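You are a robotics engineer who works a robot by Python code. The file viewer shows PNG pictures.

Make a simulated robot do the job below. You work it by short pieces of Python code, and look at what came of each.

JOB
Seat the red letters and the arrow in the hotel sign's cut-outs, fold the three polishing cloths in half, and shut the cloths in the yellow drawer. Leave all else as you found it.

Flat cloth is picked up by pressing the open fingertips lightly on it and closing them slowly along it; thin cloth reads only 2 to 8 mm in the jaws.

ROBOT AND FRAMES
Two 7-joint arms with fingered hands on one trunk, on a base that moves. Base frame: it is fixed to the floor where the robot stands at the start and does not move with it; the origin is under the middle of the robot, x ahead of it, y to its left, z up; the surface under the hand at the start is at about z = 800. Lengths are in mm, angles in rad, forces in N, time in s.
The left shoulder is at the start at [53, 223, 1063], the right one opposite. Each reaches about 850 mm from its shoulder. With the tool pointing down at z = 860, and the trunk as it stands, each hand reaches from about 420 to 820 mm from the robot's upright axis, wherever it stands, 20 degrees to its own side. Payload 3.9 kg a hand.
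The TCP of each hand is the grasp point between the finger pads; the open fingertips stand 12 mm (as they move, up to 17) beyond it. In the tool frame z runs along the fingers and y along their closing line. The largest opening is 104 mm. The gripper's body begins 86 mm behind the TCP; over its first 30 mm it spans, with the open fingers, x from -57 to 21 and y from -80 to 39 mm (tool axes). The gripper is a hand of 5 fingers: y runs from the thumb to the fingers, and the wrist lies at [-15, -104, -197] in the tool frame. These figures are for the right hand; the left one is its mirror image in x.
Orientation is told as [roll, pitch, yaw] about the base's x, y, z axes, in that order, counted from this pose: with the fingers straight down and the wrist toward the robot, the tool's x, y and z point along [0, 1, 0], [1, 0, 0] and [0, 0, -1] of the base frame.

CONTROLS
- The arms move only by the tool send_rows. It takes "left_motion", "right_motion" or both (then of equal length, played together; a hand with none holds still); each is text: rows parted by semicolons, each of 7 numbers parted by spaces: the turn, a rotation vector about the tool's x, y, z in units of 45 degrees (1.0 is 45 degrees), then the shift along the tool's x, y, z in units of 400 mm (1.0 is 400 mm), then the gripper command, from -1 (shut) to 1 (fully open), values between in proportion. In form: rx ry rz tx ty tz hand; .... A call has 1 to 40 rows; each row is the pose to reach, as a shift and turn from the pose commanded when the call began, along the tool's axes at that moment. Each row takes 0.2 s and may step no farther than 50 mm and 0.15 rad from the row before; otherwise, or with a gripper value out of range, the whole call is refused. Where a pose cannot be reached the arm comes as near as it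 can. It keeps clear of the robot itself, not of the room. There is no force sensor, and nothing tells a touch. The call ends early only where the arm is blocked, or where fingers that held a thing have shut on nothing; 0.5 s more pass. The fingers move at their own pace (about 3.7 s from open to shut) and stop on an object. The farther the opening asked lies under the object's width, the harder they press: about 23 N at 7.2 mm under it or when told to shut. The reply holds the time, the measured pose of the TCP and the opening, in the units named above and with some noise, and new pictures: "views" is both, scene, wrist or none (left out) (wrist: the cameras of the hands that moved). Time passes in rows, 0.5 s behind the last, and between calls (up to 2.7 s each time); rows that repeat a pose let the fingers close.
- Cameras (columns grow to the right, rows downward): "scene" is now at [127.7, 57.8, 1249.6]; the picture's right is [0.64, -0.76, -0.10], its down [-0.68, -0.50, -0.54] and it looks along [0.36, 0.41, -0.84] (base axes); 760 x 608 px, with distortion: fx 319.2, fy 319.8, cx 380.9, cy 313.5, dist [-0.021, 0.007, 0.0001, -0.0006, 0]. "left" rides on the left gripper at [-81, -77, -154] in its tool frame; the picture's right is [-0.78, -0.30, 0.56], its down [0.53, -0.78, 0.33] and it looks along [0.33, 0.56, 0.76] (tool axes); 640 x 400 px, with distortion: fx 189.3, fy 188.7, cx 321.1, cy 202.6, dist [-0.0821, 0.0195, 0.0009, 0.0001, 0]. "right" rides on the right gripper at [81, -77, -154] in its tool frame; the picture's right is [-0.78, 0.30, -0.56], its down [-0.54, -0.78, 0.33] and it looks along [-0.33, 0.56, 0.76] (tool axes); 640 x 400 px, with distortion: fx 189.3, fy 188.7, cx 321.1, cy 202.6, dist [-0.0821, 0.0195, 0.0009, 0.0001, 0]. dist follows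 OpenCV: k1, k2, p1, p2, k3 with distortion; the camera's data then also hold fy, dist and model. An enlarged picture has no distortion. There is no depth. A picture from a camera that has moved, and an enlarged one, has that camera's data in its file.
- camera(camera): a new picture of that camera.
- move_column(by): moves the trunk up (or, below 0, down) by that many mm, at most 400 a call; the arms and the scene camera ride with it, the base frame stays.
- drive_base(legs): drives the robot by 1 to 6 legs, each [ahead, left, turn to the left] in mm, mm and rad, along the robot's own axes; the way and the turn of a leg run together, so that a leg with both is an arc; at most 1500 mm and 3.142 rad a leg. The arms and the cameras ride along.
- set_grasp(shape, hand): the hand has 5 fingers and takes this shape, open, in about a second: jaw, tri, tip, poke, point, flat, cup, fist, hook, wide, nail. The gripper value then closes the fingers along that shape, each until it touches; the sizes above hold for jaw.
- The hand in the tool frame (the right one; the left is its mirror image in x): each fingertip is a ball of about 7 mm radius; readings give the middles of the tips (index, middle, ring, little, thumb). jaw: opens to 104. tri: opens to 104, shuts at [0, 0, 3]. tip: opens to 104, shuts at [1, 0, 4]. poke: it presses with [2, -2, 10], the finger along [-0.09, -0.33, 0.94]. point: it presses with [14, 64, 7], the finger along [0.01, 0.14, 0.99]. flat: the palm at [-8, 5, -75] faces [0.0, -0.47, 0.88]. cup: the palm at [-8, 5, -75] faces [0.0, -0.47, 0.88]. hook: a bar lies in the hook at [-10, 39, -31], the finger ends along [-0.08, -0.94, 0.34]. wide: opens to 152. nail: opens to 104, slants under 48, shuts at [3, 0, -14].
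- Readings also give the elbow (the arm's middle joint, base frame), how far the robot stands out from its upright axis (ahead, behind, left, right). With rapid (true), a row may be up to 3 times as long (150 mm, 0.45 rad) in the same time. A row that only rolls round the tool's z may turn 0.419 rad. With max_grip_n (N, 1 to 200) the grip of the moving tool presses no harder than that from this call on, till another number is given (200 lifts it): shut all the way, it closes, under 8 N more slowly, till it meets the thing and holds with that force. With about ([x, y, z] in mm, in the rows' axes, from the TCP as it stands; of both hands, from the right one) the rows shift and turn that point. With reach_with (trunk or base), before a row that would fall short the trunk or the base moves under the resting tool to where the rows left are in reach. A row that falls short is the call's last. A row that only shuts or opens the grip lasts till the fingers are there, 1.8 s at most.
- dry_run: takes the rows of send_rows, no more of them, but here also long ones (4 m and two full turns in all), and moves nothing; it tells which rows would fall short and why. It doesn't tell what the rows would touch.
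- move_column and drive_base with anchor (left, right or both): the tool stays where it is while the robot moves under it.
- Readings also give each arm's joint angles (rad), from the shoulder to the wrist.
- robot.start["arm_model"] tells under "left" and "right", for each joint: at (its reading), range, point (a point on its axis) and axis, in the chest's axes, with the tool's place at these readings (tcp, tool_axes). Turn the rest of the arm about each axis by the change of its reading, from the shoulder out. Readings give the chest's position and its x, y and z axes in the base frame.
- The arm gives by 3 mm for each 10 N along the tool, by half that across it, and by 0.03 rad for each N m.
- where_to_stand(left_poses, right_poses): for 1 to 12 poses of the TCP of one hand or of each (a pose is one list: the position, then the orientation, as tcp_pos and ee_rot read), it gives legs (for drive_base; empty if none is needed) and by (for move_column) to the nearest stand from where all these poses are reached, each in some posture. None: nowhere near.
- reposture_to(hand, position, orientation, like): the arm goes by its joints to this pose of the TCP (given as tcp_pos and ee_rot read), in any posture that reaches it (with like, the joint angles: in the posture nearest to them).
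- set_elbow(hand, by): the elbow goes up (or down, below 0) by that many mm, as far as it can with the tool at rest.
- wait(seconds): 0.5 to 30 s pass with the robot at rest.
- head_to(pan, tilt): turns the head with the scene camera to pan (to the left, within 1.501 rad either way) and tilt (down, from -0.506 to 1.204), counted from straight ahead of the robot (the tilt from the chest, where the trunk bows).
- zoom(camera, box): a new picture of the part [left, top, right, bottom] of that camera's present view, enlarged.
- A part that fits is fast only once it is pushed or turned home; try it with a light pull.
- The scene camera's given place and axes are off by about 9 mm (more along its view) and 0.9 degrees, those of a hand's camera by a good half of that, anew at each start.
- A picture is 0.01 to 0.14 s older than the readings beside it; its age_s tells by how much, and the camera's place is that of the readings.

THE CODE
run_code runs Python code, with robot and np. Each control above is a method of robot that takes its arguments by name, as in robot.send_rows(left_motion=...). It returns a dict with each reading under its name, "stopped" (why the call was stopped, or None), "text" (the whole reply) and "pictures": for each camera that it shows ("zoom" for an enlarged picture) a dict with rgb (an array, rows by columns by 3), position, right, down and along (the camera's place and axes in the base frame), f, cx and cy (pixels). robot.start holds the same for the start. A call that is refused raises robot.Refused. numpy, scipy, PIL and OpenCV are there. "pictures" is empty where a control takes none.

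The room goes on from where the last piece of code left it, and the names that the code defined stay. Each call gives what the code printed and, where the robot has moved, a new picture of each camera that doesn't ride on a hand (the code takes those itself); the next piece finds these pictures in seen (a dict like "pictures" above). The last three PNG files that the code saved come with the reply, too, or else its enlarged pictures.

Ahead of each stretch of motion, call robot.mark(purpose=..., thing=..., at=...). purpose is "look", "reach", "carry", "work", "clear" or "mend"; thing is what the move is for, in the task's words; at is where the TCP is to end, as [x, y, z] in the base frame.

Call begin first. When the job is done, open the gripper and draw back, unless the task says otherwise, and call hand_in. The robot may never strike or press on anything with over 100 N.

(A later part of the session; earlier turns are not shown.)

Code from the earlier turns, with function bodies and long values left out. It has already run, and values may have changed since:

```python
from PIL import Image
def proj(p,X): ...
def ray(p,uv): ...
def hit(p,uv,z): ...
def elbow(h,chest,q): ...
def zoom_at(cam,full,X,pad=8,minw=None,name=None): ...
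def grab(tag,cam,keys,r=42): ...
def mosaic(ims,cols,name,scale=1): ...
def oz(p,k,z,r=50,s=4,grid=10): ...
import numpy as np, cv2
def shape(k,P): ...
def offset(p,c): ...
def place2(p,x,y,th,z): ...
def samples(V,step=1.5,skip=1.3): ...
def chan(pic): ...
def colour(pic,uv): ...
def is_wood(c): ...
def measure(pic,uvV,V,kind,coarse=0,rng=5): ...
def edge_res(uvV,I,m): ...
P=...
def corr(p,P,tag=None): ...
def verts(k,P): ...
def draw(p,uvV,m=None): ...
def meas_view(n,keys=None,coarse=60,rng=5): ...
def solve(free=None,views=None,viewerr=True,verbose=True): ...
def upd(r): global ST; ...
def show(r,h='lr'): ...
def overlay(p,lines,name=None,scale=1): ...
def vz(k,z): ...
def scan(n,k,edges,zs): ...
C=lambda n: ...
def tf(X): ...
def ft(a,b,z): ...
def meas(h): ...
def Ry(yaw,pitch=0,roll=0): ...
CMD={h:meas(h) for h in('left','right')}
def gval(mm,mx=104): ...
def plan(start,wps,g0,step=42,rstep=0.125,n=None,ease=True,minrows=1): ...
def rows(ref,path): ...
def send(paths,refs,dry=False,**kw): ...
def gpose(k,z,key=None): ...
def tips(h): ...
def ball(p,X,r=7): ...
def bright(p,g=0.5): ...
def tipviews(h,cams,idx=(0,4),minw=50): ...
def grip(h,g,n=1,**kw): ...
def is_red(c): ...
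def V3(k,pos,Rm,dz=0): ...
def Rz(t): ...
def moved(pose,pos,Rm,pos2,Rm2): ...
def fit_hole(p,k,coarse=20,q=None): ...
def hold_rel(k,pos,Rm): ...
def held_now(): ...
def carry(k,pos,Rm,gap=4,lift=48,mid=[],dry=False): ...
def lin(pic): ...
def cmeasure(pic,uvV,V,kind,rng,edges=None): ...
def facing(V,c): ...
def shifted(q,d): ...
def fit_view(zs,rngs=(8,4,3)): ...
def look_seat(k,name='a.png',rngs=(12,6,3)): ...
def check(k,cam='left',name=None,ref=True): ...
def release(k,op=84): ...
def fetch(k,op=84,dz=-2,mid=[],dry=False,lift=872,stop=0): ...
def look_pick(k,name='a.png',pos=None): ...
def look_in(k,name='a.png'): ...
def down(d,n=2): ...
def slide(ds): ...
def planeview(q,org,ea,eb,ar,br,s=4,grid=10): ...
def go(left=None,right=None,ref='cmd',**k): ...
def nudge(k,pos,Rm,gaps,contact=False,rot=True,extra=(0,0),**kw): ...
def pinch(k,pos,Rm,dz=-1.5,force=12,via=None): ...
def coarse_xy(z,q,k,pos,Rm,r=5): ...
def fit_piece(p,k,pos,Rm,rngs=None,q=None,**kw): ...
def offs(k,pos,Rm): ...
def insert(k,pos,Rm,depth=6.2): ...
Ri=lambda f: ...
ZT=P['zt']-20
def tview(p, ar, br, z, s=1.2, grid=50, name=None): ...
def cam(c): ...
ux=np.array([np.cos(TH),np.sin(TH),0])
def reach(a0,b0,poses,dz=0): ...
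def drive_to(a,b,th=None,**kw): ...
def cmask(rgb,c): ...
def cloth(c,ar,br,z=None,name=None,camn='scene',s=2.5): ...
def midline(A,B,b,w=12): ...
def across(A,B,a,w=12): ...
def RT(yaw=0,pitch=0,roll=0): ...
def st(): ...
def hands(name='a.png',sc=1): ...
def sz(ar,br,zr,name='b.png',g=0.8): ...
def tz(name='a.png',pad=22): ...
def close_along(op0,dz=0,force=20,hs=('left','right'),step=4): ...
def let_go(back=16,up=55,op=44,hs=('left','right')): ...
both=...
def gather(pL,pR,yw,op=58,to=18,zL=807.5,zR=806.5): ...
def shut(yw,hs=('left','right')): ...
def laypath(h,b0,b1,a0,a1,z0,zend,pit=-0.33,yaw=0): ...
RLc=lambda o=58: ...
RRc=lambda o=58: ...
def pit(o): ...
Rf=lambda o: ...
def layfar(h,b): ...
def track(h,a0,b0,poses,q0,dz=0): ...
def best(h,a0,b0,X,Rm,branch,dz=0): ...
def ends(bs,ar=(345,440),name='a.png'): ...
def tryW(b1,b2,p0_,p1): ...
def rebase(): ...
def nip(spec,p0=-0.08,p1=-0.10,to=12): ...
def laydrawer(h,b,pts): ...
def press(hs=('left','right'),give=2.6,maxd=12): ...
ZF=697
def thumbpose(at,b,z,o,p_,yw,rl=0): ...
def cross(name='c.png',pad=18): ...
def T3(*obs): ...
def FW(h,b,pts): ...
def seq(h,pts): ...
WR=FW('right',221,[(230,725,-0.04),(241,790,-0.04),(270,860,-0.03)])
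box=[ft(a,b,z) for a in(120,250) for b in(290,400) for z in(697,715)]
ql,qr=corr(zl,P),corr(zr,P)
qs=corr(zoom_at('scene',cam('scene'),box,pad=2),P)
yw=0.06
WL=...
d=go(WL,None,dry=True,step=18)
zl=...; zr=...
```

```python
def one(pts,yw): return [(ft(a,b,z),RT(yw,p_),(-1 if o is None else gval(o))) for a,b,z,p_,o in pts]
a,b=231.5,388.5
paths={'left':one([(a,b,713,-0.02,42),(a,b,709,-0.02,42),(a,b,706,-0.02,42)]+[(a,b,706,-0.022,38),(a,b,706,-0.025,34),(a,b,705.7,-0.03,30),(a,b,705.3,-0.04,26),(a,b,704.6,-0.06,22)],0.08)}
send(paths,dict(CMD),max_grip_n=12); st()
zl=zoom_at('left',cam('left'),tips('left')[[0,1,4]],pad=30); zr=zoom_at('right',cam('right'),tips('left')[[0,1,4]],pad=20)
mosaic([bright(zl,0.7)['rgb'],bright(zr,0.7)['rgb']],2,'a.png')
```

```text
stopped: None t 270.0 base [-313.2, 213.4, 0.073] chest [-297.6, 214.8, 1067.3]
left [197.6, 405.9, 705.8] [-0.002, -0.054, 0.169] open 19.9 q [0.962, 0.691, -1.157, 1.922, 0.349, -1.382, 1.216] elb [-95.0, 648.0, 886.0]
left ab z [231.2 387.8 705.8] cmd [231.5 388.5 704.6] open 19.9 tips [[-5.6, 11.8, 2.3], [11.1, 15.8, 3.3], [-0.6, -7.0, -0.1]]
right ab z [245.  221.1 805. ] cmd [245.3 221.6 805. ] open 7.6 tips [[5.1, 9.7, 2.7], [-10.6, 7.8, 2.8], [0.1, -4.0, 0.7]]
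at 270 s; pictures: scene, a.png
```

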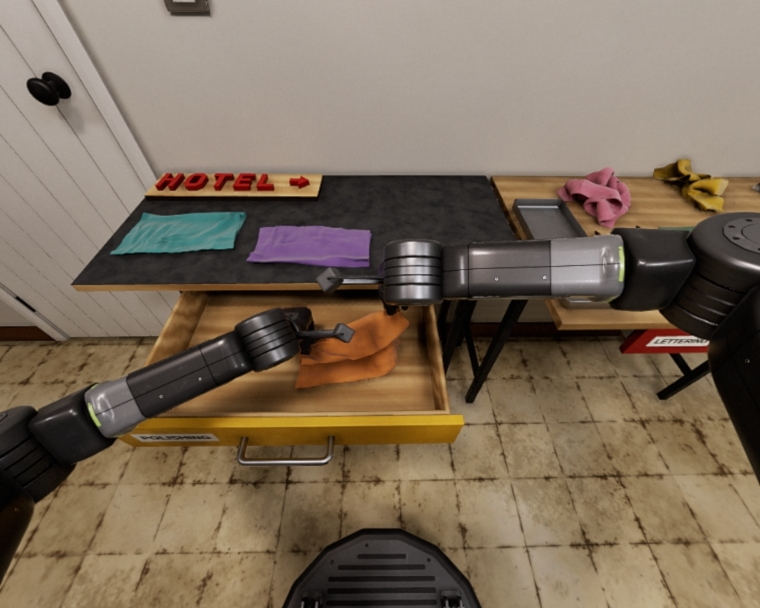

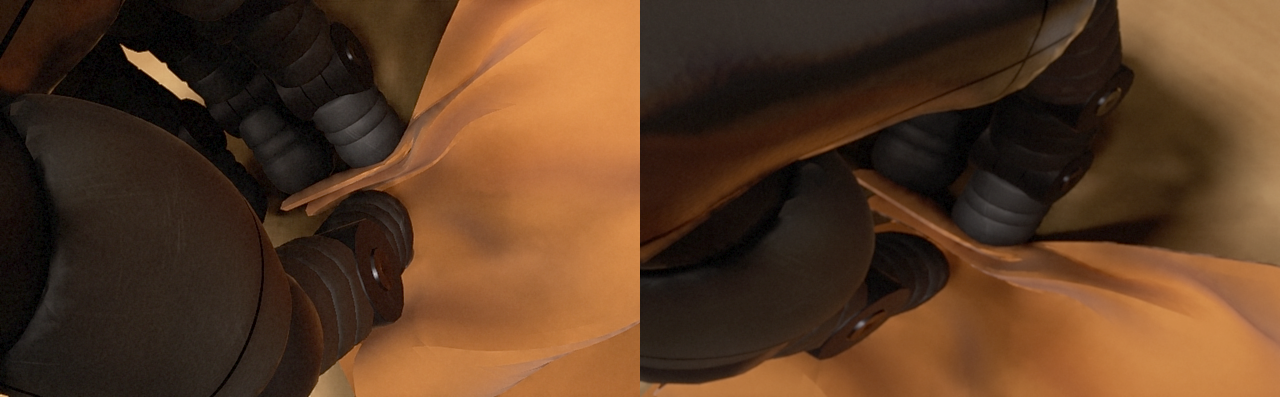

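```python
r=send({'left':one([(231.5,388.5,705,-0.08,None)],0.08)},dict(CMD),max_grip_n=12); st()
if not r['stopped']:
    robot.mark(purpose='work',thing='orange polishing cloth',at=ft(268,433,858).round().tolist())
    WL=[(ft(232,394,725),RT(0.07,-0.07),-1),(ft(240,418,775),RT(0.02,-0.05),-1),(ft(254,431,825),RT(-0.02,-0.04),-1),(ft(268,433,858),RT(-0.03,-0.03),-1)]
    WR=[(ft(246,220,807),RT(0.03,-0.04),-1),(ft(249,217,816),RT(0.03,-0.04),-1),(ft(257,217,836),RT(0.03,-0.04),-1),(ft(268,217,858),RT(0.03,-0.03),-1)]
    d=go(WL,WR,dry=True,step=24)
    if 'every row' in d['text']:
        go(WL,WR,step=24); st()
        box=[ft(a,b,z) for a in(225,310) for b in(195,465) for z in(715,860)]
        zl=zoom_at('left',cam('left'),box,pad=2); zr=zoom_at('right',cam('right'),box,pad=2); ql,qr=corr(zl,P),corr(zr,P)
        mosaic([bright(zl,0.8)['rgb'],bright(zr,0.8)['rgb']],2,'a.png'); qs=sz((225,310),(190,470),(705,860),'b.png',g=0.7)
```

```text
stopped: None t 270.9 base [-313.2, 213.4, 0.073] chest [-297.5, 214.8, 1067.4]
left [198.2, 406.2, 705.8] [-0.005, -0.072, 0.169] open 12.9 q [0.955, 0.695, -1.159, 1.929, 0.326, -1.374, 1.227] elb [-97.0, 649.0, 885.0]
left ab z [231.8 388.  705.8] cmd [231.5 388.5 705. ] open 12.9 tips [[-6.7, 10.2, 3.8], [10.7, 12.5, 1.0], [0.1, -5.0, -0.3]]
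right ab z [245.2 221.  805. ] cmd [245.3 221.6 805. ] open 7.6 tips [[5.1, 9.7, 2.7], [-10.6, 7.8, 2.8], [0.1, -4.0, 0.7]]
every row is in reach
left fingertips at the last pose, as now bent (base frame): [[241.0, 449.0, 855.0], [243.0, 466.0, 856.0], [238.0, 482.0, 858.0], [239.0, 497.0, 870.0], [226.0, 454.0, 858.0]]
right fingertips at the last pose, as now bent (base frame): [[258.0, 245.0, 855.0], [258.0, 229.0, 855.0], [257.0, 212.0, 857.0], [260.0, 197.0, 870.0], [245.0, 238.0, 858.0]]
stopped: None t 273.1 base [-313.2, 213.4, 0.073] chest [-297.3, 215.1, 1067.7]
left [230.5, 454.1, 858.1] [0.0, -0.026, 0.054] open 5.9 q [1.244, 0.794, -0.974, 1.916, 0.789, -1.485, 0.894] elb [-74.0, 677.0, 961.0]
right [249.3, 238.5, 858.3] [-0.002, -0.026, 0.11] open 6.2 q [1.794, 0.375, -1.684, 1.726, -2.187, 1.333, -1.717] elb [74.0, -84.0, 1082.0]
left ab z [268.  433.  858.1] cmd [268. 433. 858.] open 5.9 tips [[-6.2, 9.2, 4.0], [10.6, 9.8, 3.7], [-1.3, -5.0, 1.1]]
right ab z [268.5 216.6 858.3] cmd [268. 217. 858.] open 6.2 tips [[5.9, 9.4, 3.9], [-10.6, 7.8, 2.8], [0.2, -5.7, -0.3]]
at 274 s; pictures: scene, a.png, b.png
```

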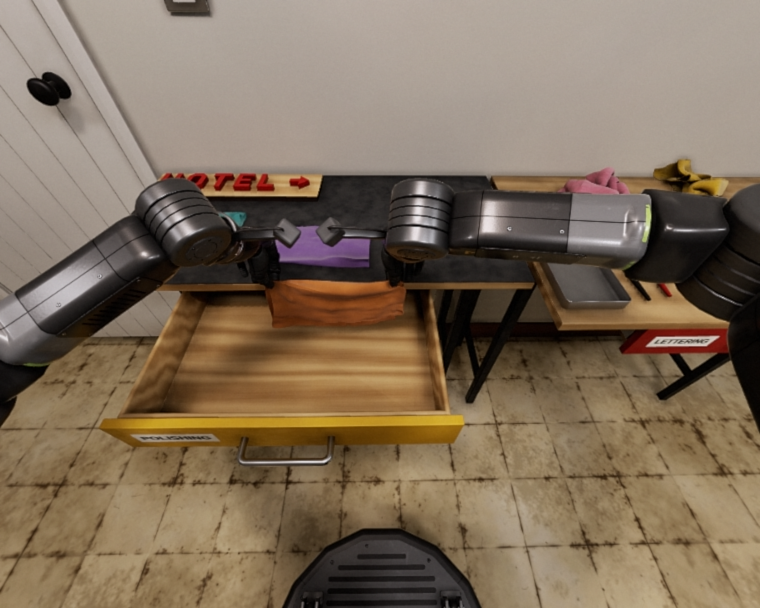

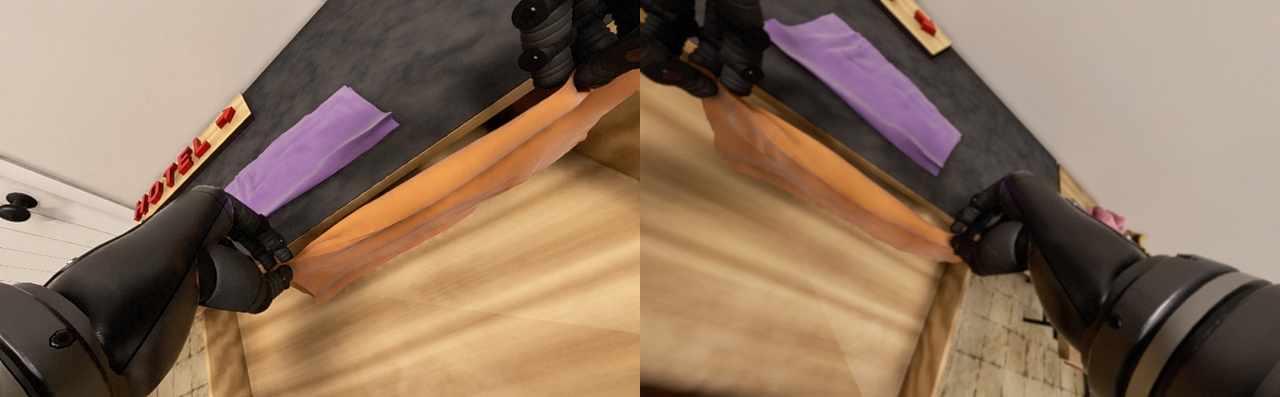

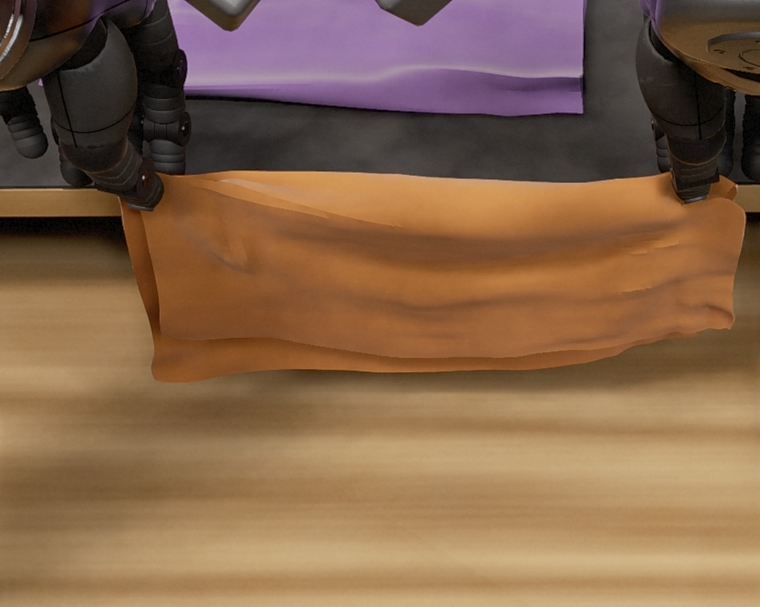

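```python
boxL=[ft(a,b,z) for a in(235,300) for b in(400,470) for z in(725,850)]
boxR=[ft(a,b,z) for a in(235,300) for b in(185,255) for z in(725,850)]
Z={}
for k,bx in(('L',boxL),('R',boxR)):
    for c in('scene','left','right'):
        Z[k+c]=corr(zoom_at(c,cam(c),bx,pad=2),P)
mosaic([bright(Z['Lscene'],0.6)['rgb'],bright(Z['Rscene'],0.6)['rgb']],2,'a.png')
mosaic([bright(Z['Lleft'],0.6)['rgb'],bright(Z['Lright'],0.6)['rgb']],2,'b.png')
mosaic([bright(Z['Rleft'],0.6)['rgb'],bright(Z['Rright'],0.6)['rgb']],2,'c.png')
```

```text
at 275 s; pictures: a.png, b.png, c.png
```

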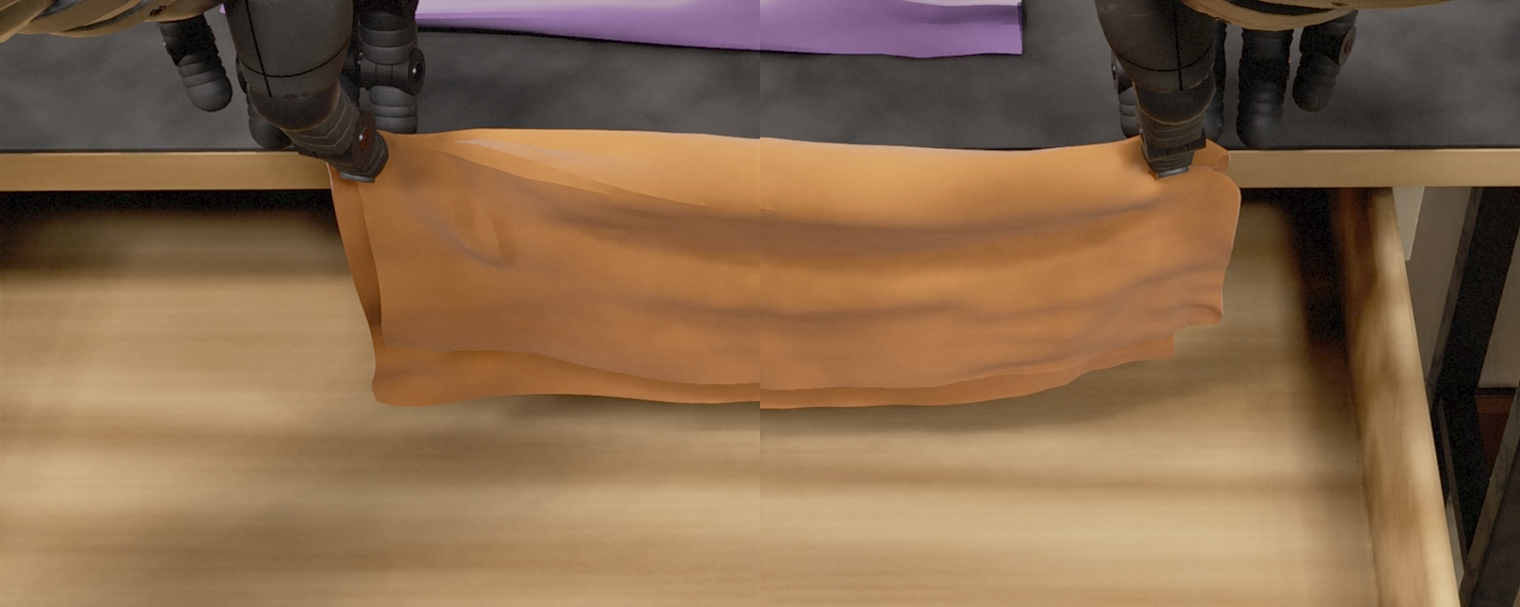

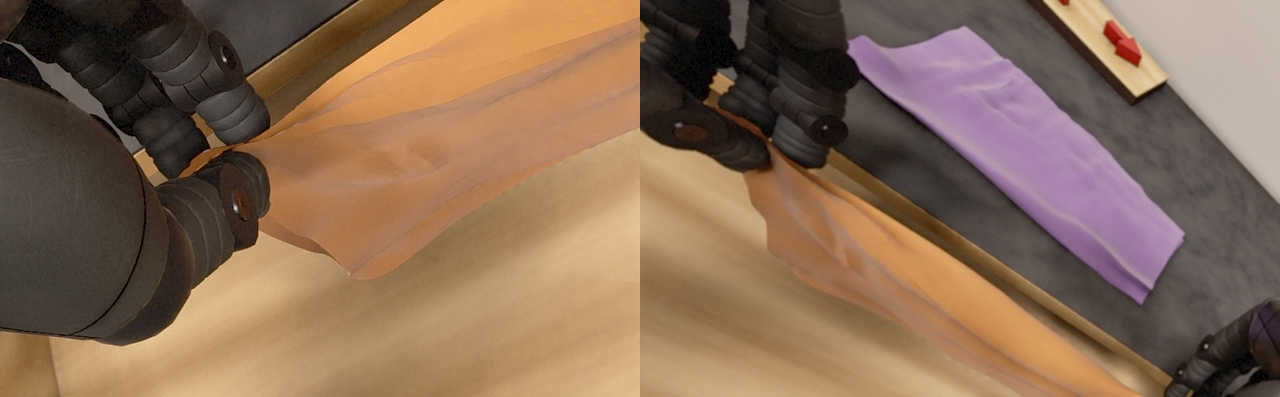

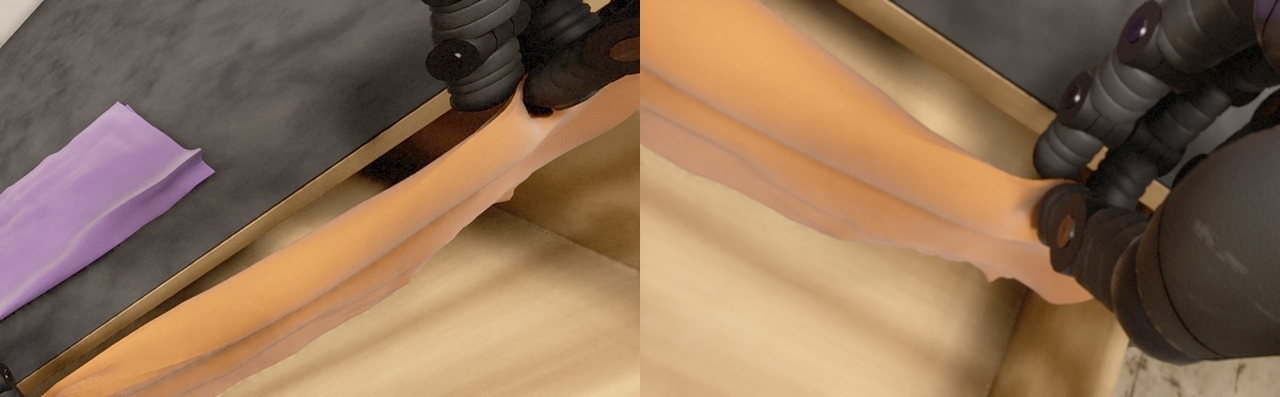

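```python
def ona(q,uv,a):
    d=ray(q,uv)[0]; o=q['position']; t=(a-o@ux)/(d@ux); return tf(o+t*d).round(0)
for nm,q,uv in(('L near',Z['Lscene'],(382,345)),('L far',Z['Lscene'],(374,400)),('mid near',Z['Lscene'],(740,385)),('mid far',Z['Lscene'],(740,403)),('R near',Z['Rscene'],(462,322)),('R far',Z['Rscene'],(413,357))):
    print(nm,[ona(q,uv,a).tolist() for a in(250,260,270,280)])
print(T3((Z['Lscene'],(382,345)),(Z['Lleft'],(350,273))),T3((Z['Lscene'],(374,400)),(Z['Lleft'],(358,279))),T3((Z['Lscene'],(374,400)),(Z['Lright'],(160,277))),T3((Z['Lscene'],(382,345)),(Z['Lright'],(130,250))))
print(T3((Z['Rscene'],(413,357)),(Z['Rleft'],(510,200)),(Z['Rright'],(353,281))))
```

```text
L near [[250.0, 441.0, 785.0], [260.0, 446.0, 773.0], [270.0, 451.0, 760.0], [280.0, 456.0, 748.0]]
L far [[250.0, 451.0, 756.0], [260.0, 456.0, 743.0], [270.0, 461.0, 730.0], [280.0, 467.0, 717.0]]
mid near [[250.0, 330.0, 763.0], [260.0, 332.0, 750.0], [270.0, 334.0, 737.0], [280.0, 336.0, 725.0]]
mid far [[250.0, 331.0, 753.0], [260.0, 333.0, 740.0], [270.0, 335.0, 727.0], [280.0, 337.0, 714.0]]
R near [[250.0, 196.0, 796.0], [260.0, 195.0, 784.0], [270.0, 194.0, 772.0], [280.0, 192.0, 761.0]]
R far [[250.0, 211.0, 779.0], [260.0, 210.0, 767.0], [270.0, 209.0, 754.0], [280.0, 208.0, 742.0]]
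(array([258., 446., 776.]), [0.8, 0.8]) (array([266., 460., 735.]), [0.2, 0.2]) (array([266., 458., 733.]), [2.1, 2.1]) (array([257., 446., 778.]), [2.2, 2.2])
(array([261., 202., 783.]), [13.7, 5.6, 8.2])
at 275 s; pictures: none, as the robot has not moved
```

```python
X=T3((Z['Rleft'],(510,200)),(Z['Rright'],(353,281))); print(X, proj(Z['Rscene'],ft(*X[0])).round(0))
def epi(q,uv,qs_,zs):
    out=[]
    for q2 in qs_:
        im=bright(q2,0.6)['rgb'].copy()
        for u_,col in uv:
            for z in zs:
                X=hit(q,u_,z)[0]; p=proj(q2,X).astype(int); cv2.circle(im,tuple(int(v) for v in p),2,col,-1); cv2.putText(im,str(z),(int(p[0])+3,int(p[1])),0,.33,col,1)
        out.append(im)
    return out
mosaic(epi(Z['Rscene'],[((462,322),(0,255,255)),((413,357),(0,255,0))],[Z['Rleft'],Z['Rright']],range(725,806,20)),2,'a.png')
im=bright(Z['Rscene'],0.6)['rgb'][120:420,220:540]; Image.fromarray(cv2.resize(im,None,fx=3,fy=3,interpolation=cv2.INTER_CUBIC)).save('b.png')
```

```text
(array([269., 192., 776.]), [0.5, 0.5]) [468. 317.]
at 275 s; pictures: a.png, b.png
```

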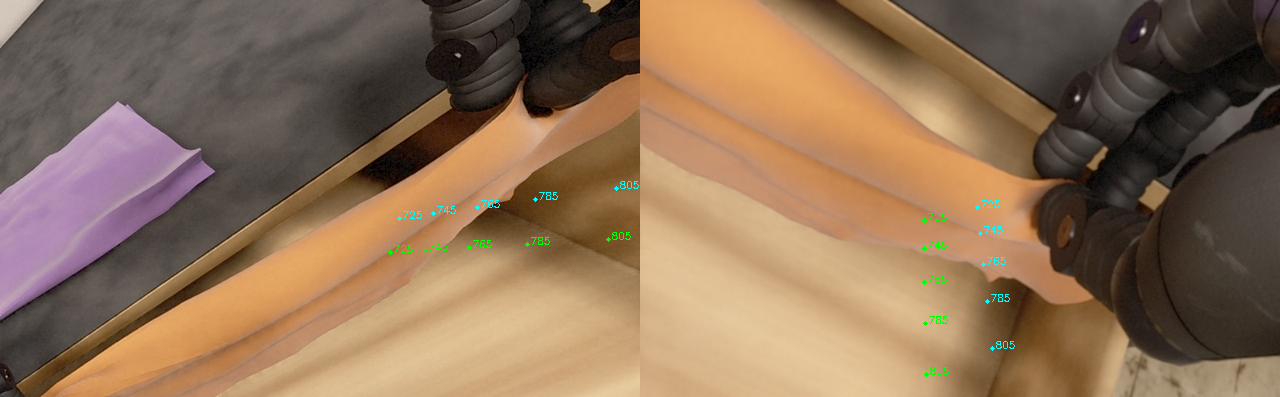

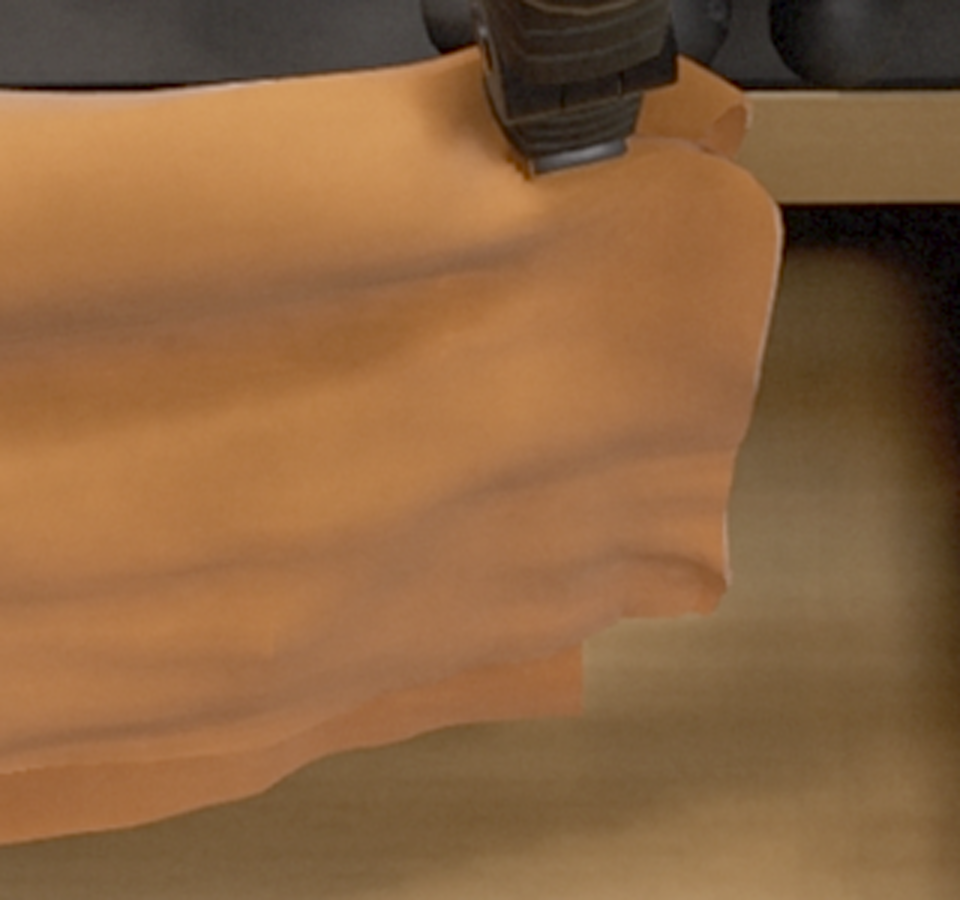

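```python
robot.mark(purpose='carry',thing='orange polishing cloth',at=ft(246,495,718).round().tolist())
def FW2(h,pts):
    s=-1 if h=='left' else 1
    return [(ft(a,b,z),RT(s*0.03,p_),-1) for a,b,z,p_ in pts]
WL=FW2('left',[(190,468,856,0.0),(125,493,845,0.03),(112,495,826,0.06),(145,495,808,0.14),(195,495,762,0.28),(230,495,728,0.38),(246,495,718,0.42)])
WR=FW2('right',[(190,251,856,0.0),(122,276,845,0.03),(106,278,824,0.06),(142,278,806,0.14),(194,278,762,0.28),(230,278,728,0.38),(246,278,718,0.42)])
d=go(WL,WR,dry=True,step=24)
if 'every row' in d['text']:
    go(WL,WR,step=24); st(); both((80,290),(230,550),'a.png',z=ZF+3); qs=sz((100,260),(240,540),(697,730),'b.png',g=0.7)
```

```text
every row is in reach
left fingertips at the last pose, as now bent (base frame): [[210.0, 508.0, 710.0], [210.0, 525.0, 710.0], [205.0, 541.0, 716.0], [211.0, 557.0, 726.0], [198.0, 513.0, 719.0]]
right fingertips at the last pose, as now bent (base frame): [[227.0, 304.0, 711.0], [228.0, 287.0, 711.0], [226.0, 271.0, 716.0], [235.0, 256.0, 727.0], [217.0, 297.0, 719.0]]
stopped: None t 278.5 base [-313.2, 213.4, 0.073] chest [-297.2, 215.7, 1067.7]
left [202.3, 513.0, 718.5] [0.0, 0.424, 0.058] open 5.0 q [1.14, 0.768, -1.054, 1.518, 1.028, -1.447, 0.618] elb [-81.0, 670.0, 934.0]
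right [221.2, 298.0, 718.2] [-0.002, 0.421, 0.11] open 2.5 q [1.55, 0.08, -1.696, 1.18, -1.89, 1.276, -2.007] elb [79.0, 12.0, 1003.0]
left ab z [244.9 494.1 718.5] cmd [246. 495. 718.] open 5.0 tips [[-6.2, 9.2, 4.0], [11.2, 8.9, 3.3], [-0.4, -5.9, 0.9]]
right ab z [245.6 278.3 718.2] cmd [246. 278. 718.] open 2.5 tips [[5.9, 9.4, 3.9], [-10.4, 6.7, 4.6], [1.0, -5.8, 1.7]]
at 279 s; pictures: scene, a.png, b.png
```

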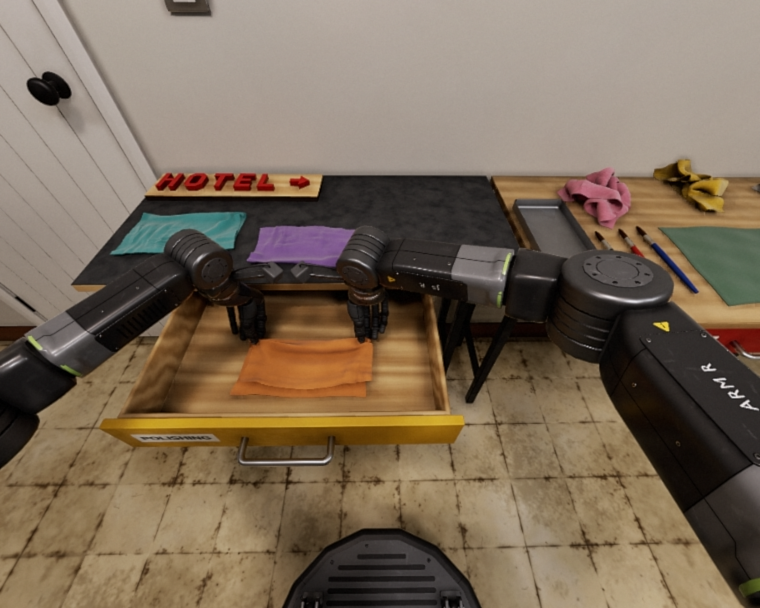

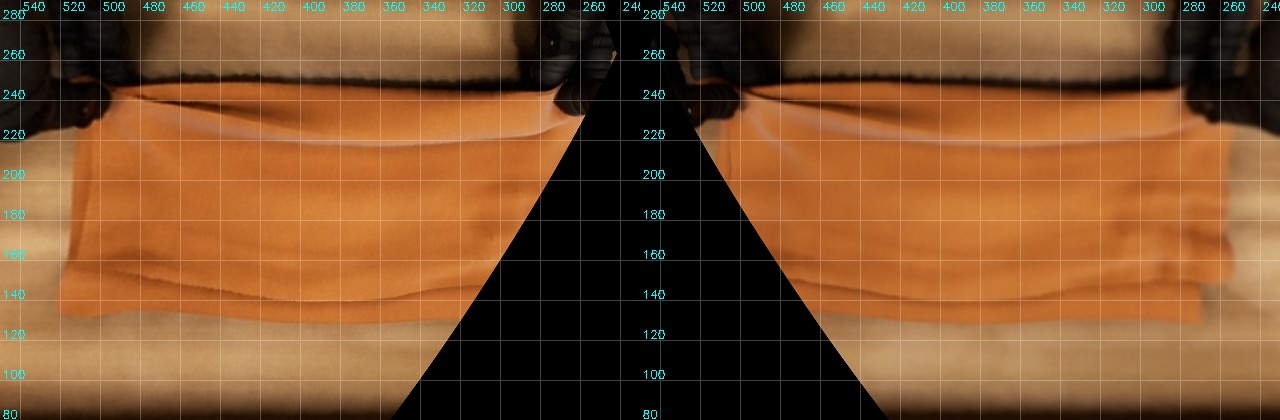

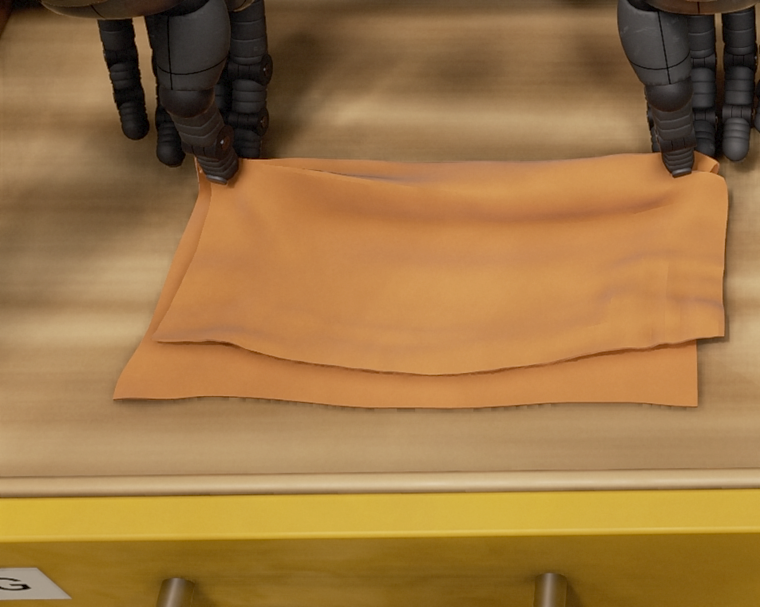

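```python
robot.mark(purpose='clear',thing='orange polishing cloth',at=ft(250,495,800).round().tolist())
paths={h:seq(h,[(246,b,716.5,0.34,17),(246,b,718,0.24,30),(247,b,728,0.16,34),(248,b,755,0.06,38),(251,b,785,-0.02,40),(255,b,805,-0.05,40)]) for h,b in(('left',495),('right',278))}
d=send(paths,dict(CMD),dry=True)
if 'every row' in d['text']:
    send(paths,dict(CMD),max_grip_n=12); st(); both((100,290),(230,550),'a.png',z=ZF+3); qs=sz((100,260),(240,540),(697,730),'b.png',g=0.7); both((340,540),(230,550),'c.png',z=ZT+3)
```

```text
every row is in reach
left fingertips at the last pose, as now bent (base frame): [[221.0, 509.0, 801.0], [220.0, 526.0, 802.0], [214.0, 542.0, 805.0], [214.0, 558.0, 817.0], [206.0, 514.0, 803.0]]
right fingertips at the last pose, as now bent (base frame): [[239.0, 305.0, 801.0], [239.0, 288.0, 801.0], [236.0, 272.0, 804.0], [239.0, 256.0, 817.0], [226.0, 298.0, 804.0]]
stopped: None t 280.2 base [-313.2, 213.4, 0.073] chest [-297.7, 215.7, 1068.2]
left [211.8, 515.0, 804.5] [0.0, -0.047, 0.056] open 38.1 q [1.08, 0.986, -0.969, 1.951, 0.757, -1.258, 0.857] elb [-134.0, 715.0, 955.0]
right [231.1, 298.1, 804.8] [-0.002, -0.047, 0.11] open 38.9 q [1.714, 0.197, -1.761, 1.642, -2.304, 1.323, -1.567] elb [83.0, -26.0, 1057.0]
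left ab z [254.5 495.3 804.5] cmd [255. 495. 805.] open 38.1 tips [[-5.7, 27.5, 3.5], [11.3, 26.8, 4.3], [0.0, -28.4, 3.1]]
right ab z [255.4 277.5 804.8] cmd [255. 278. 805.] open 38.9 tips [[5.9, 27.2, 4.4], [-10.7, 26.9, 3.9], [-0.1, -27.7, 2.8]]
at 280 s; pictures: scene, a.png, b.png, c.png
```

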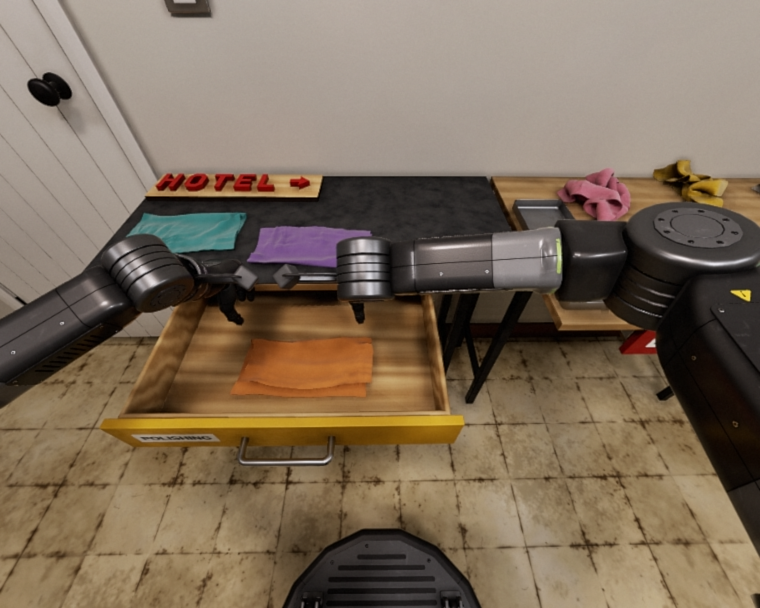

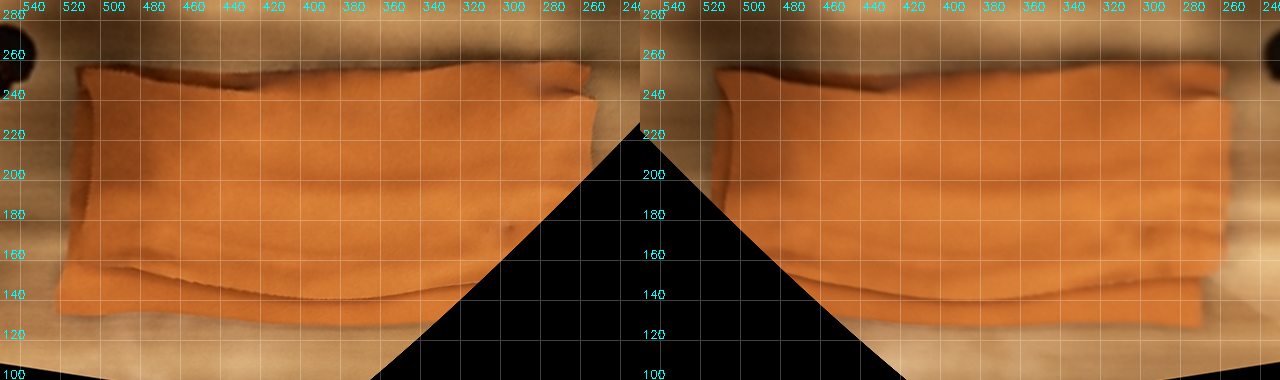

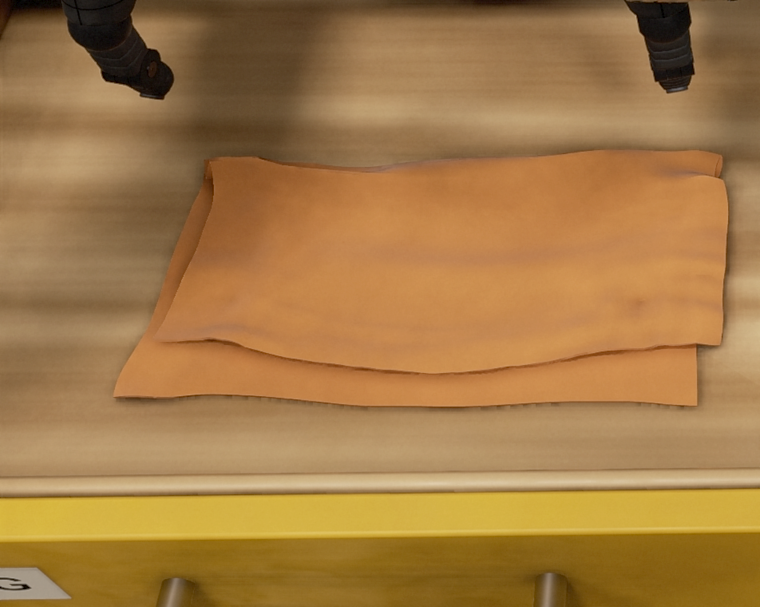

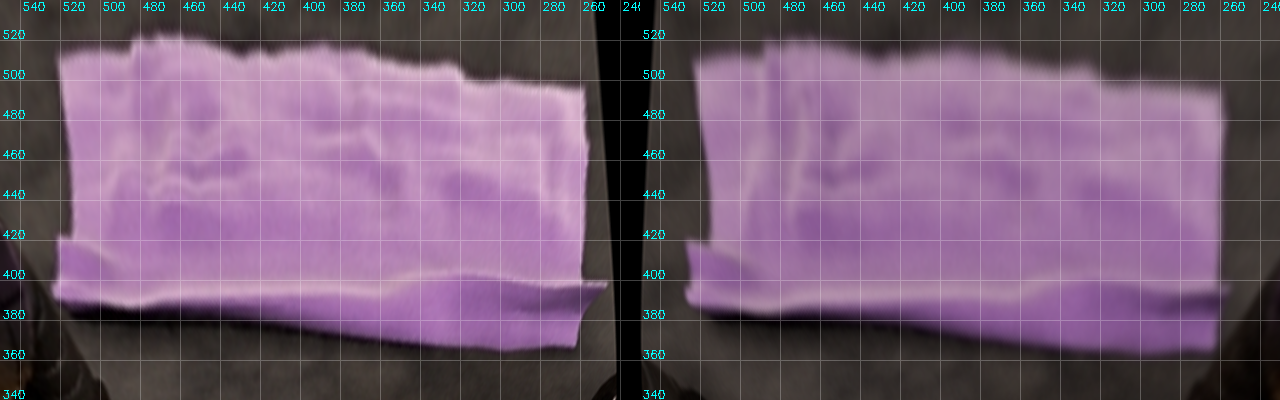

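```python
robot.mark(purpose='reach',thing='purple polishing cloth',at=ft(398,497,845).round().tolist())
WL=[(ft(275,495,838),RT(-0.03,-0.06),gval(40)),(ft(335,496,856),RT(-0.04,-0.06),gval(40)),(ft(398,497,846),RT(-0.05,-0.06),gval(40))]
WR=[(ft(273,279,838),RT(0.03,-0.06),gval(40)),(ft(328,280,856),RT(0.01,-0.06),gval(40)),(ft(384,281,846),RT(0.0,-0.06),gval(40))]
d=go(WL,WR,dry=True,step=32)
if 'every row' in d['text']:
    go(WL,WR,step=32); st(); both((340,540),(230,550),'a.png',z=ZT+3)
    boxL=[ft(a,b,z) for a in(365,440) for b in(450,530) for z in(800,815)]; boxR=[ft(a,b,z) for a in(355,430) for b in(245,325) for z in(800,815)]
    Z={k+c:corr(zoom_at(c,cam(c),bx,pad=2),P) for k,bx in(('L',boxL),('R',boxR)) for c in('left','right')}
    mosaic([bright(Z[k],0.9)['rgb'] for k in('Lleft','Rright','Lright','Rleft')],2,'b.png')
```

```text
every row is in reach
left fingertips at the last pose, as now bent (base frame): [[382.0, 524.0, 843.0], [381.0, 541.0, 843.0], [381.0, 557.0, 847.0], [381.0, 574.0, 859.0], [326.0, 528.0, 841.0]]
right fingertips at the last pose, as now bent (base frame): [[386.0, 320.0, 843.0], [387.0, 303.0, 843.0], [389.0, 286.0, 846.0], [391.0, 271.0, 859.0], [332.0, 309.0, 841.0]]
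stopped: None t 282.2 base [-313.2, 213.4, 0.073] chest [-296.4, 215.9, 1067.1]
left [353.7, 529.1, 845.6] [-0.007, -0.052, 0.037] open 38.6 q [1.344, 0.67, -0.979, 1.319, 0.867, -1.192, 0.499] elb [-39.0, 648.0, 973.0]
right [359.5, 311.7, 845.7] [0.0, -0.054, 0.082] open 38.9 q [1.744, 0.028, -1.691, 1.035, -2.133, 1.134, -1.97] elb [83.0, 30.0, 1066.0]
left ab z [397.1 497.4 845.6] cmd [398. 497. 846.] open 38.6 tips [[-5.7, 27.5, 3.5], [11.3, 26.8, 4.3], [0.0, -28.4, 3.1]]
right ab z [384.5 280.2 845.7] cmd [384. 281. 846.] open 38.9 tips [[5.9, 27.2, 4.4], [-10.7, 26.9, 3.9], [-0.1, -27.7, 2.8]]
at 282 s; pictures: scene, a.png, b.png
```

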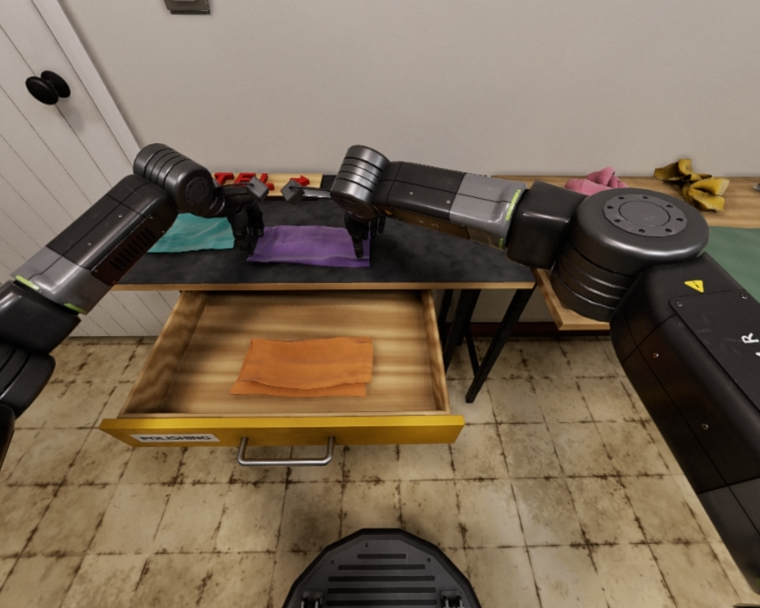

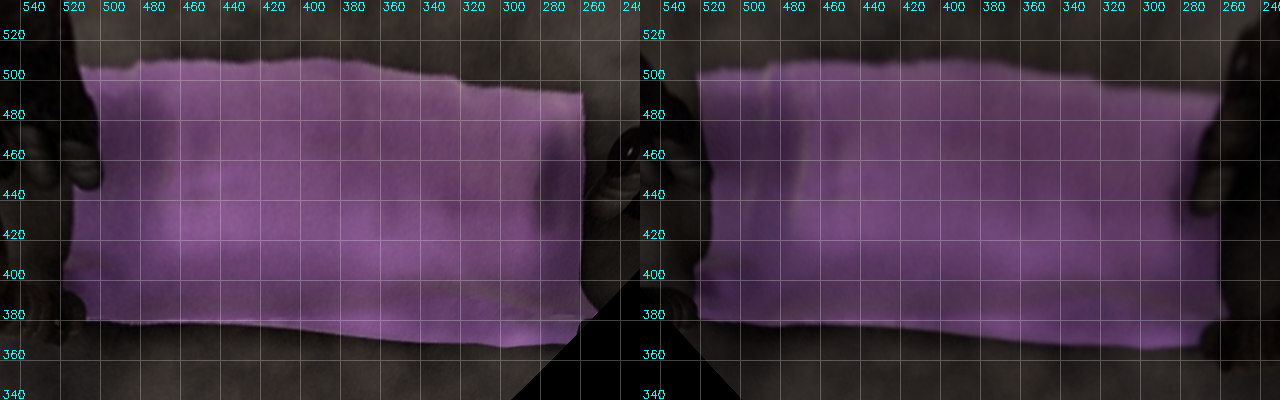

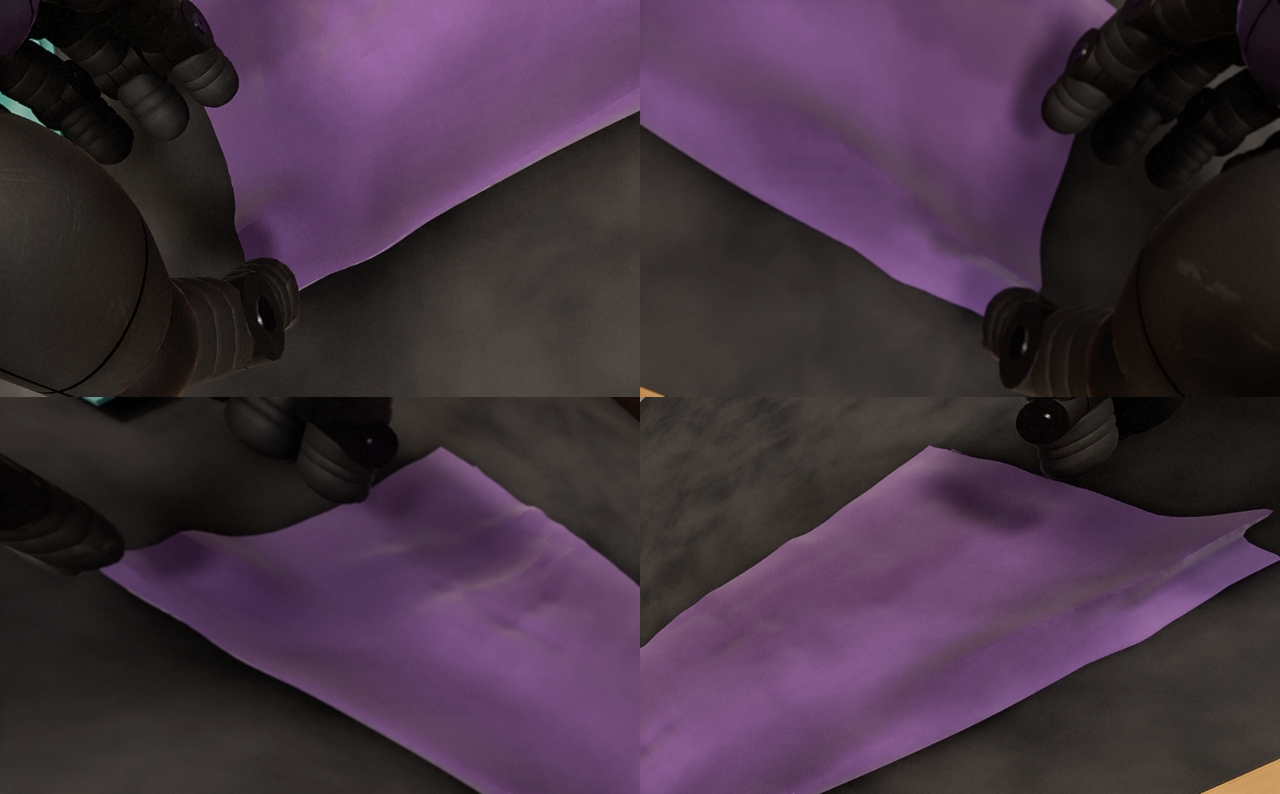

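```python
robot.mark(purpose='reach',thing='purple polishing cloth',at=ft(393,497,811).round().tolist())
paths={}
for h,a,b,z,yw in(('left',393,497,809.5,-0.03),('right',382,281,808.5,0.0)):
    paths[h]=one([(a,b,z+24,-0.06,36),(a,b,z+14,-0.06,36),(a,b,z+7,-0.06,36),(a,b,z+3,-0.06,36),(a,b,z,-0.06,36),(a,b,z,-0.063,32),(a,b,z,-0.068,28),(a,b,z-0.3,-0.075,24),(a,b,z-0.6,-0.085,20)],yw)
send(paths,dict(CMD),max_grip_n=12); st(); tz('b.png',pad=30); cross('c.png',pad=25)
```

```text
stopped: None t 284.5 base [-313.1, 213.4, 0.073] chest [-297.2, 215.6, 1067.1]
left [350.2, 529.2, 810.5] [-0.002, -0.089, 0.058] open 21.3 q [1.26, 0.686, -0.986, 1.36, 0.782, -1.114, 0.571] elb [-51.0, 651.0, 953.0]
right [358.4, 311.6, 810.0] [0.0, -0.084, 0.08] open 18.8 q [1.689, 0.03, -1.737, 1.051, -2.215, 1.082, -1.892] elb [83.0, 29.0, 1047.0]
left ab z [393.6 497.8 810.5] cmd [393.  497.  808.9] open 21.3 tips [[-5.0, 12.1, 2.0], [11.7, 15.0, 1.6], [-0.8, -7.5, -0.8]]
right ab z [383.4 280.2 810. ] cmd [382.  281.  807.9] open 18.8 tips [[5.1, 11.8, 2.3], [-11.2, 15.2, 3.6], [1.5, -4.9, -1.1]]
at 285 s; pictures: scene, b.png, c.png
```

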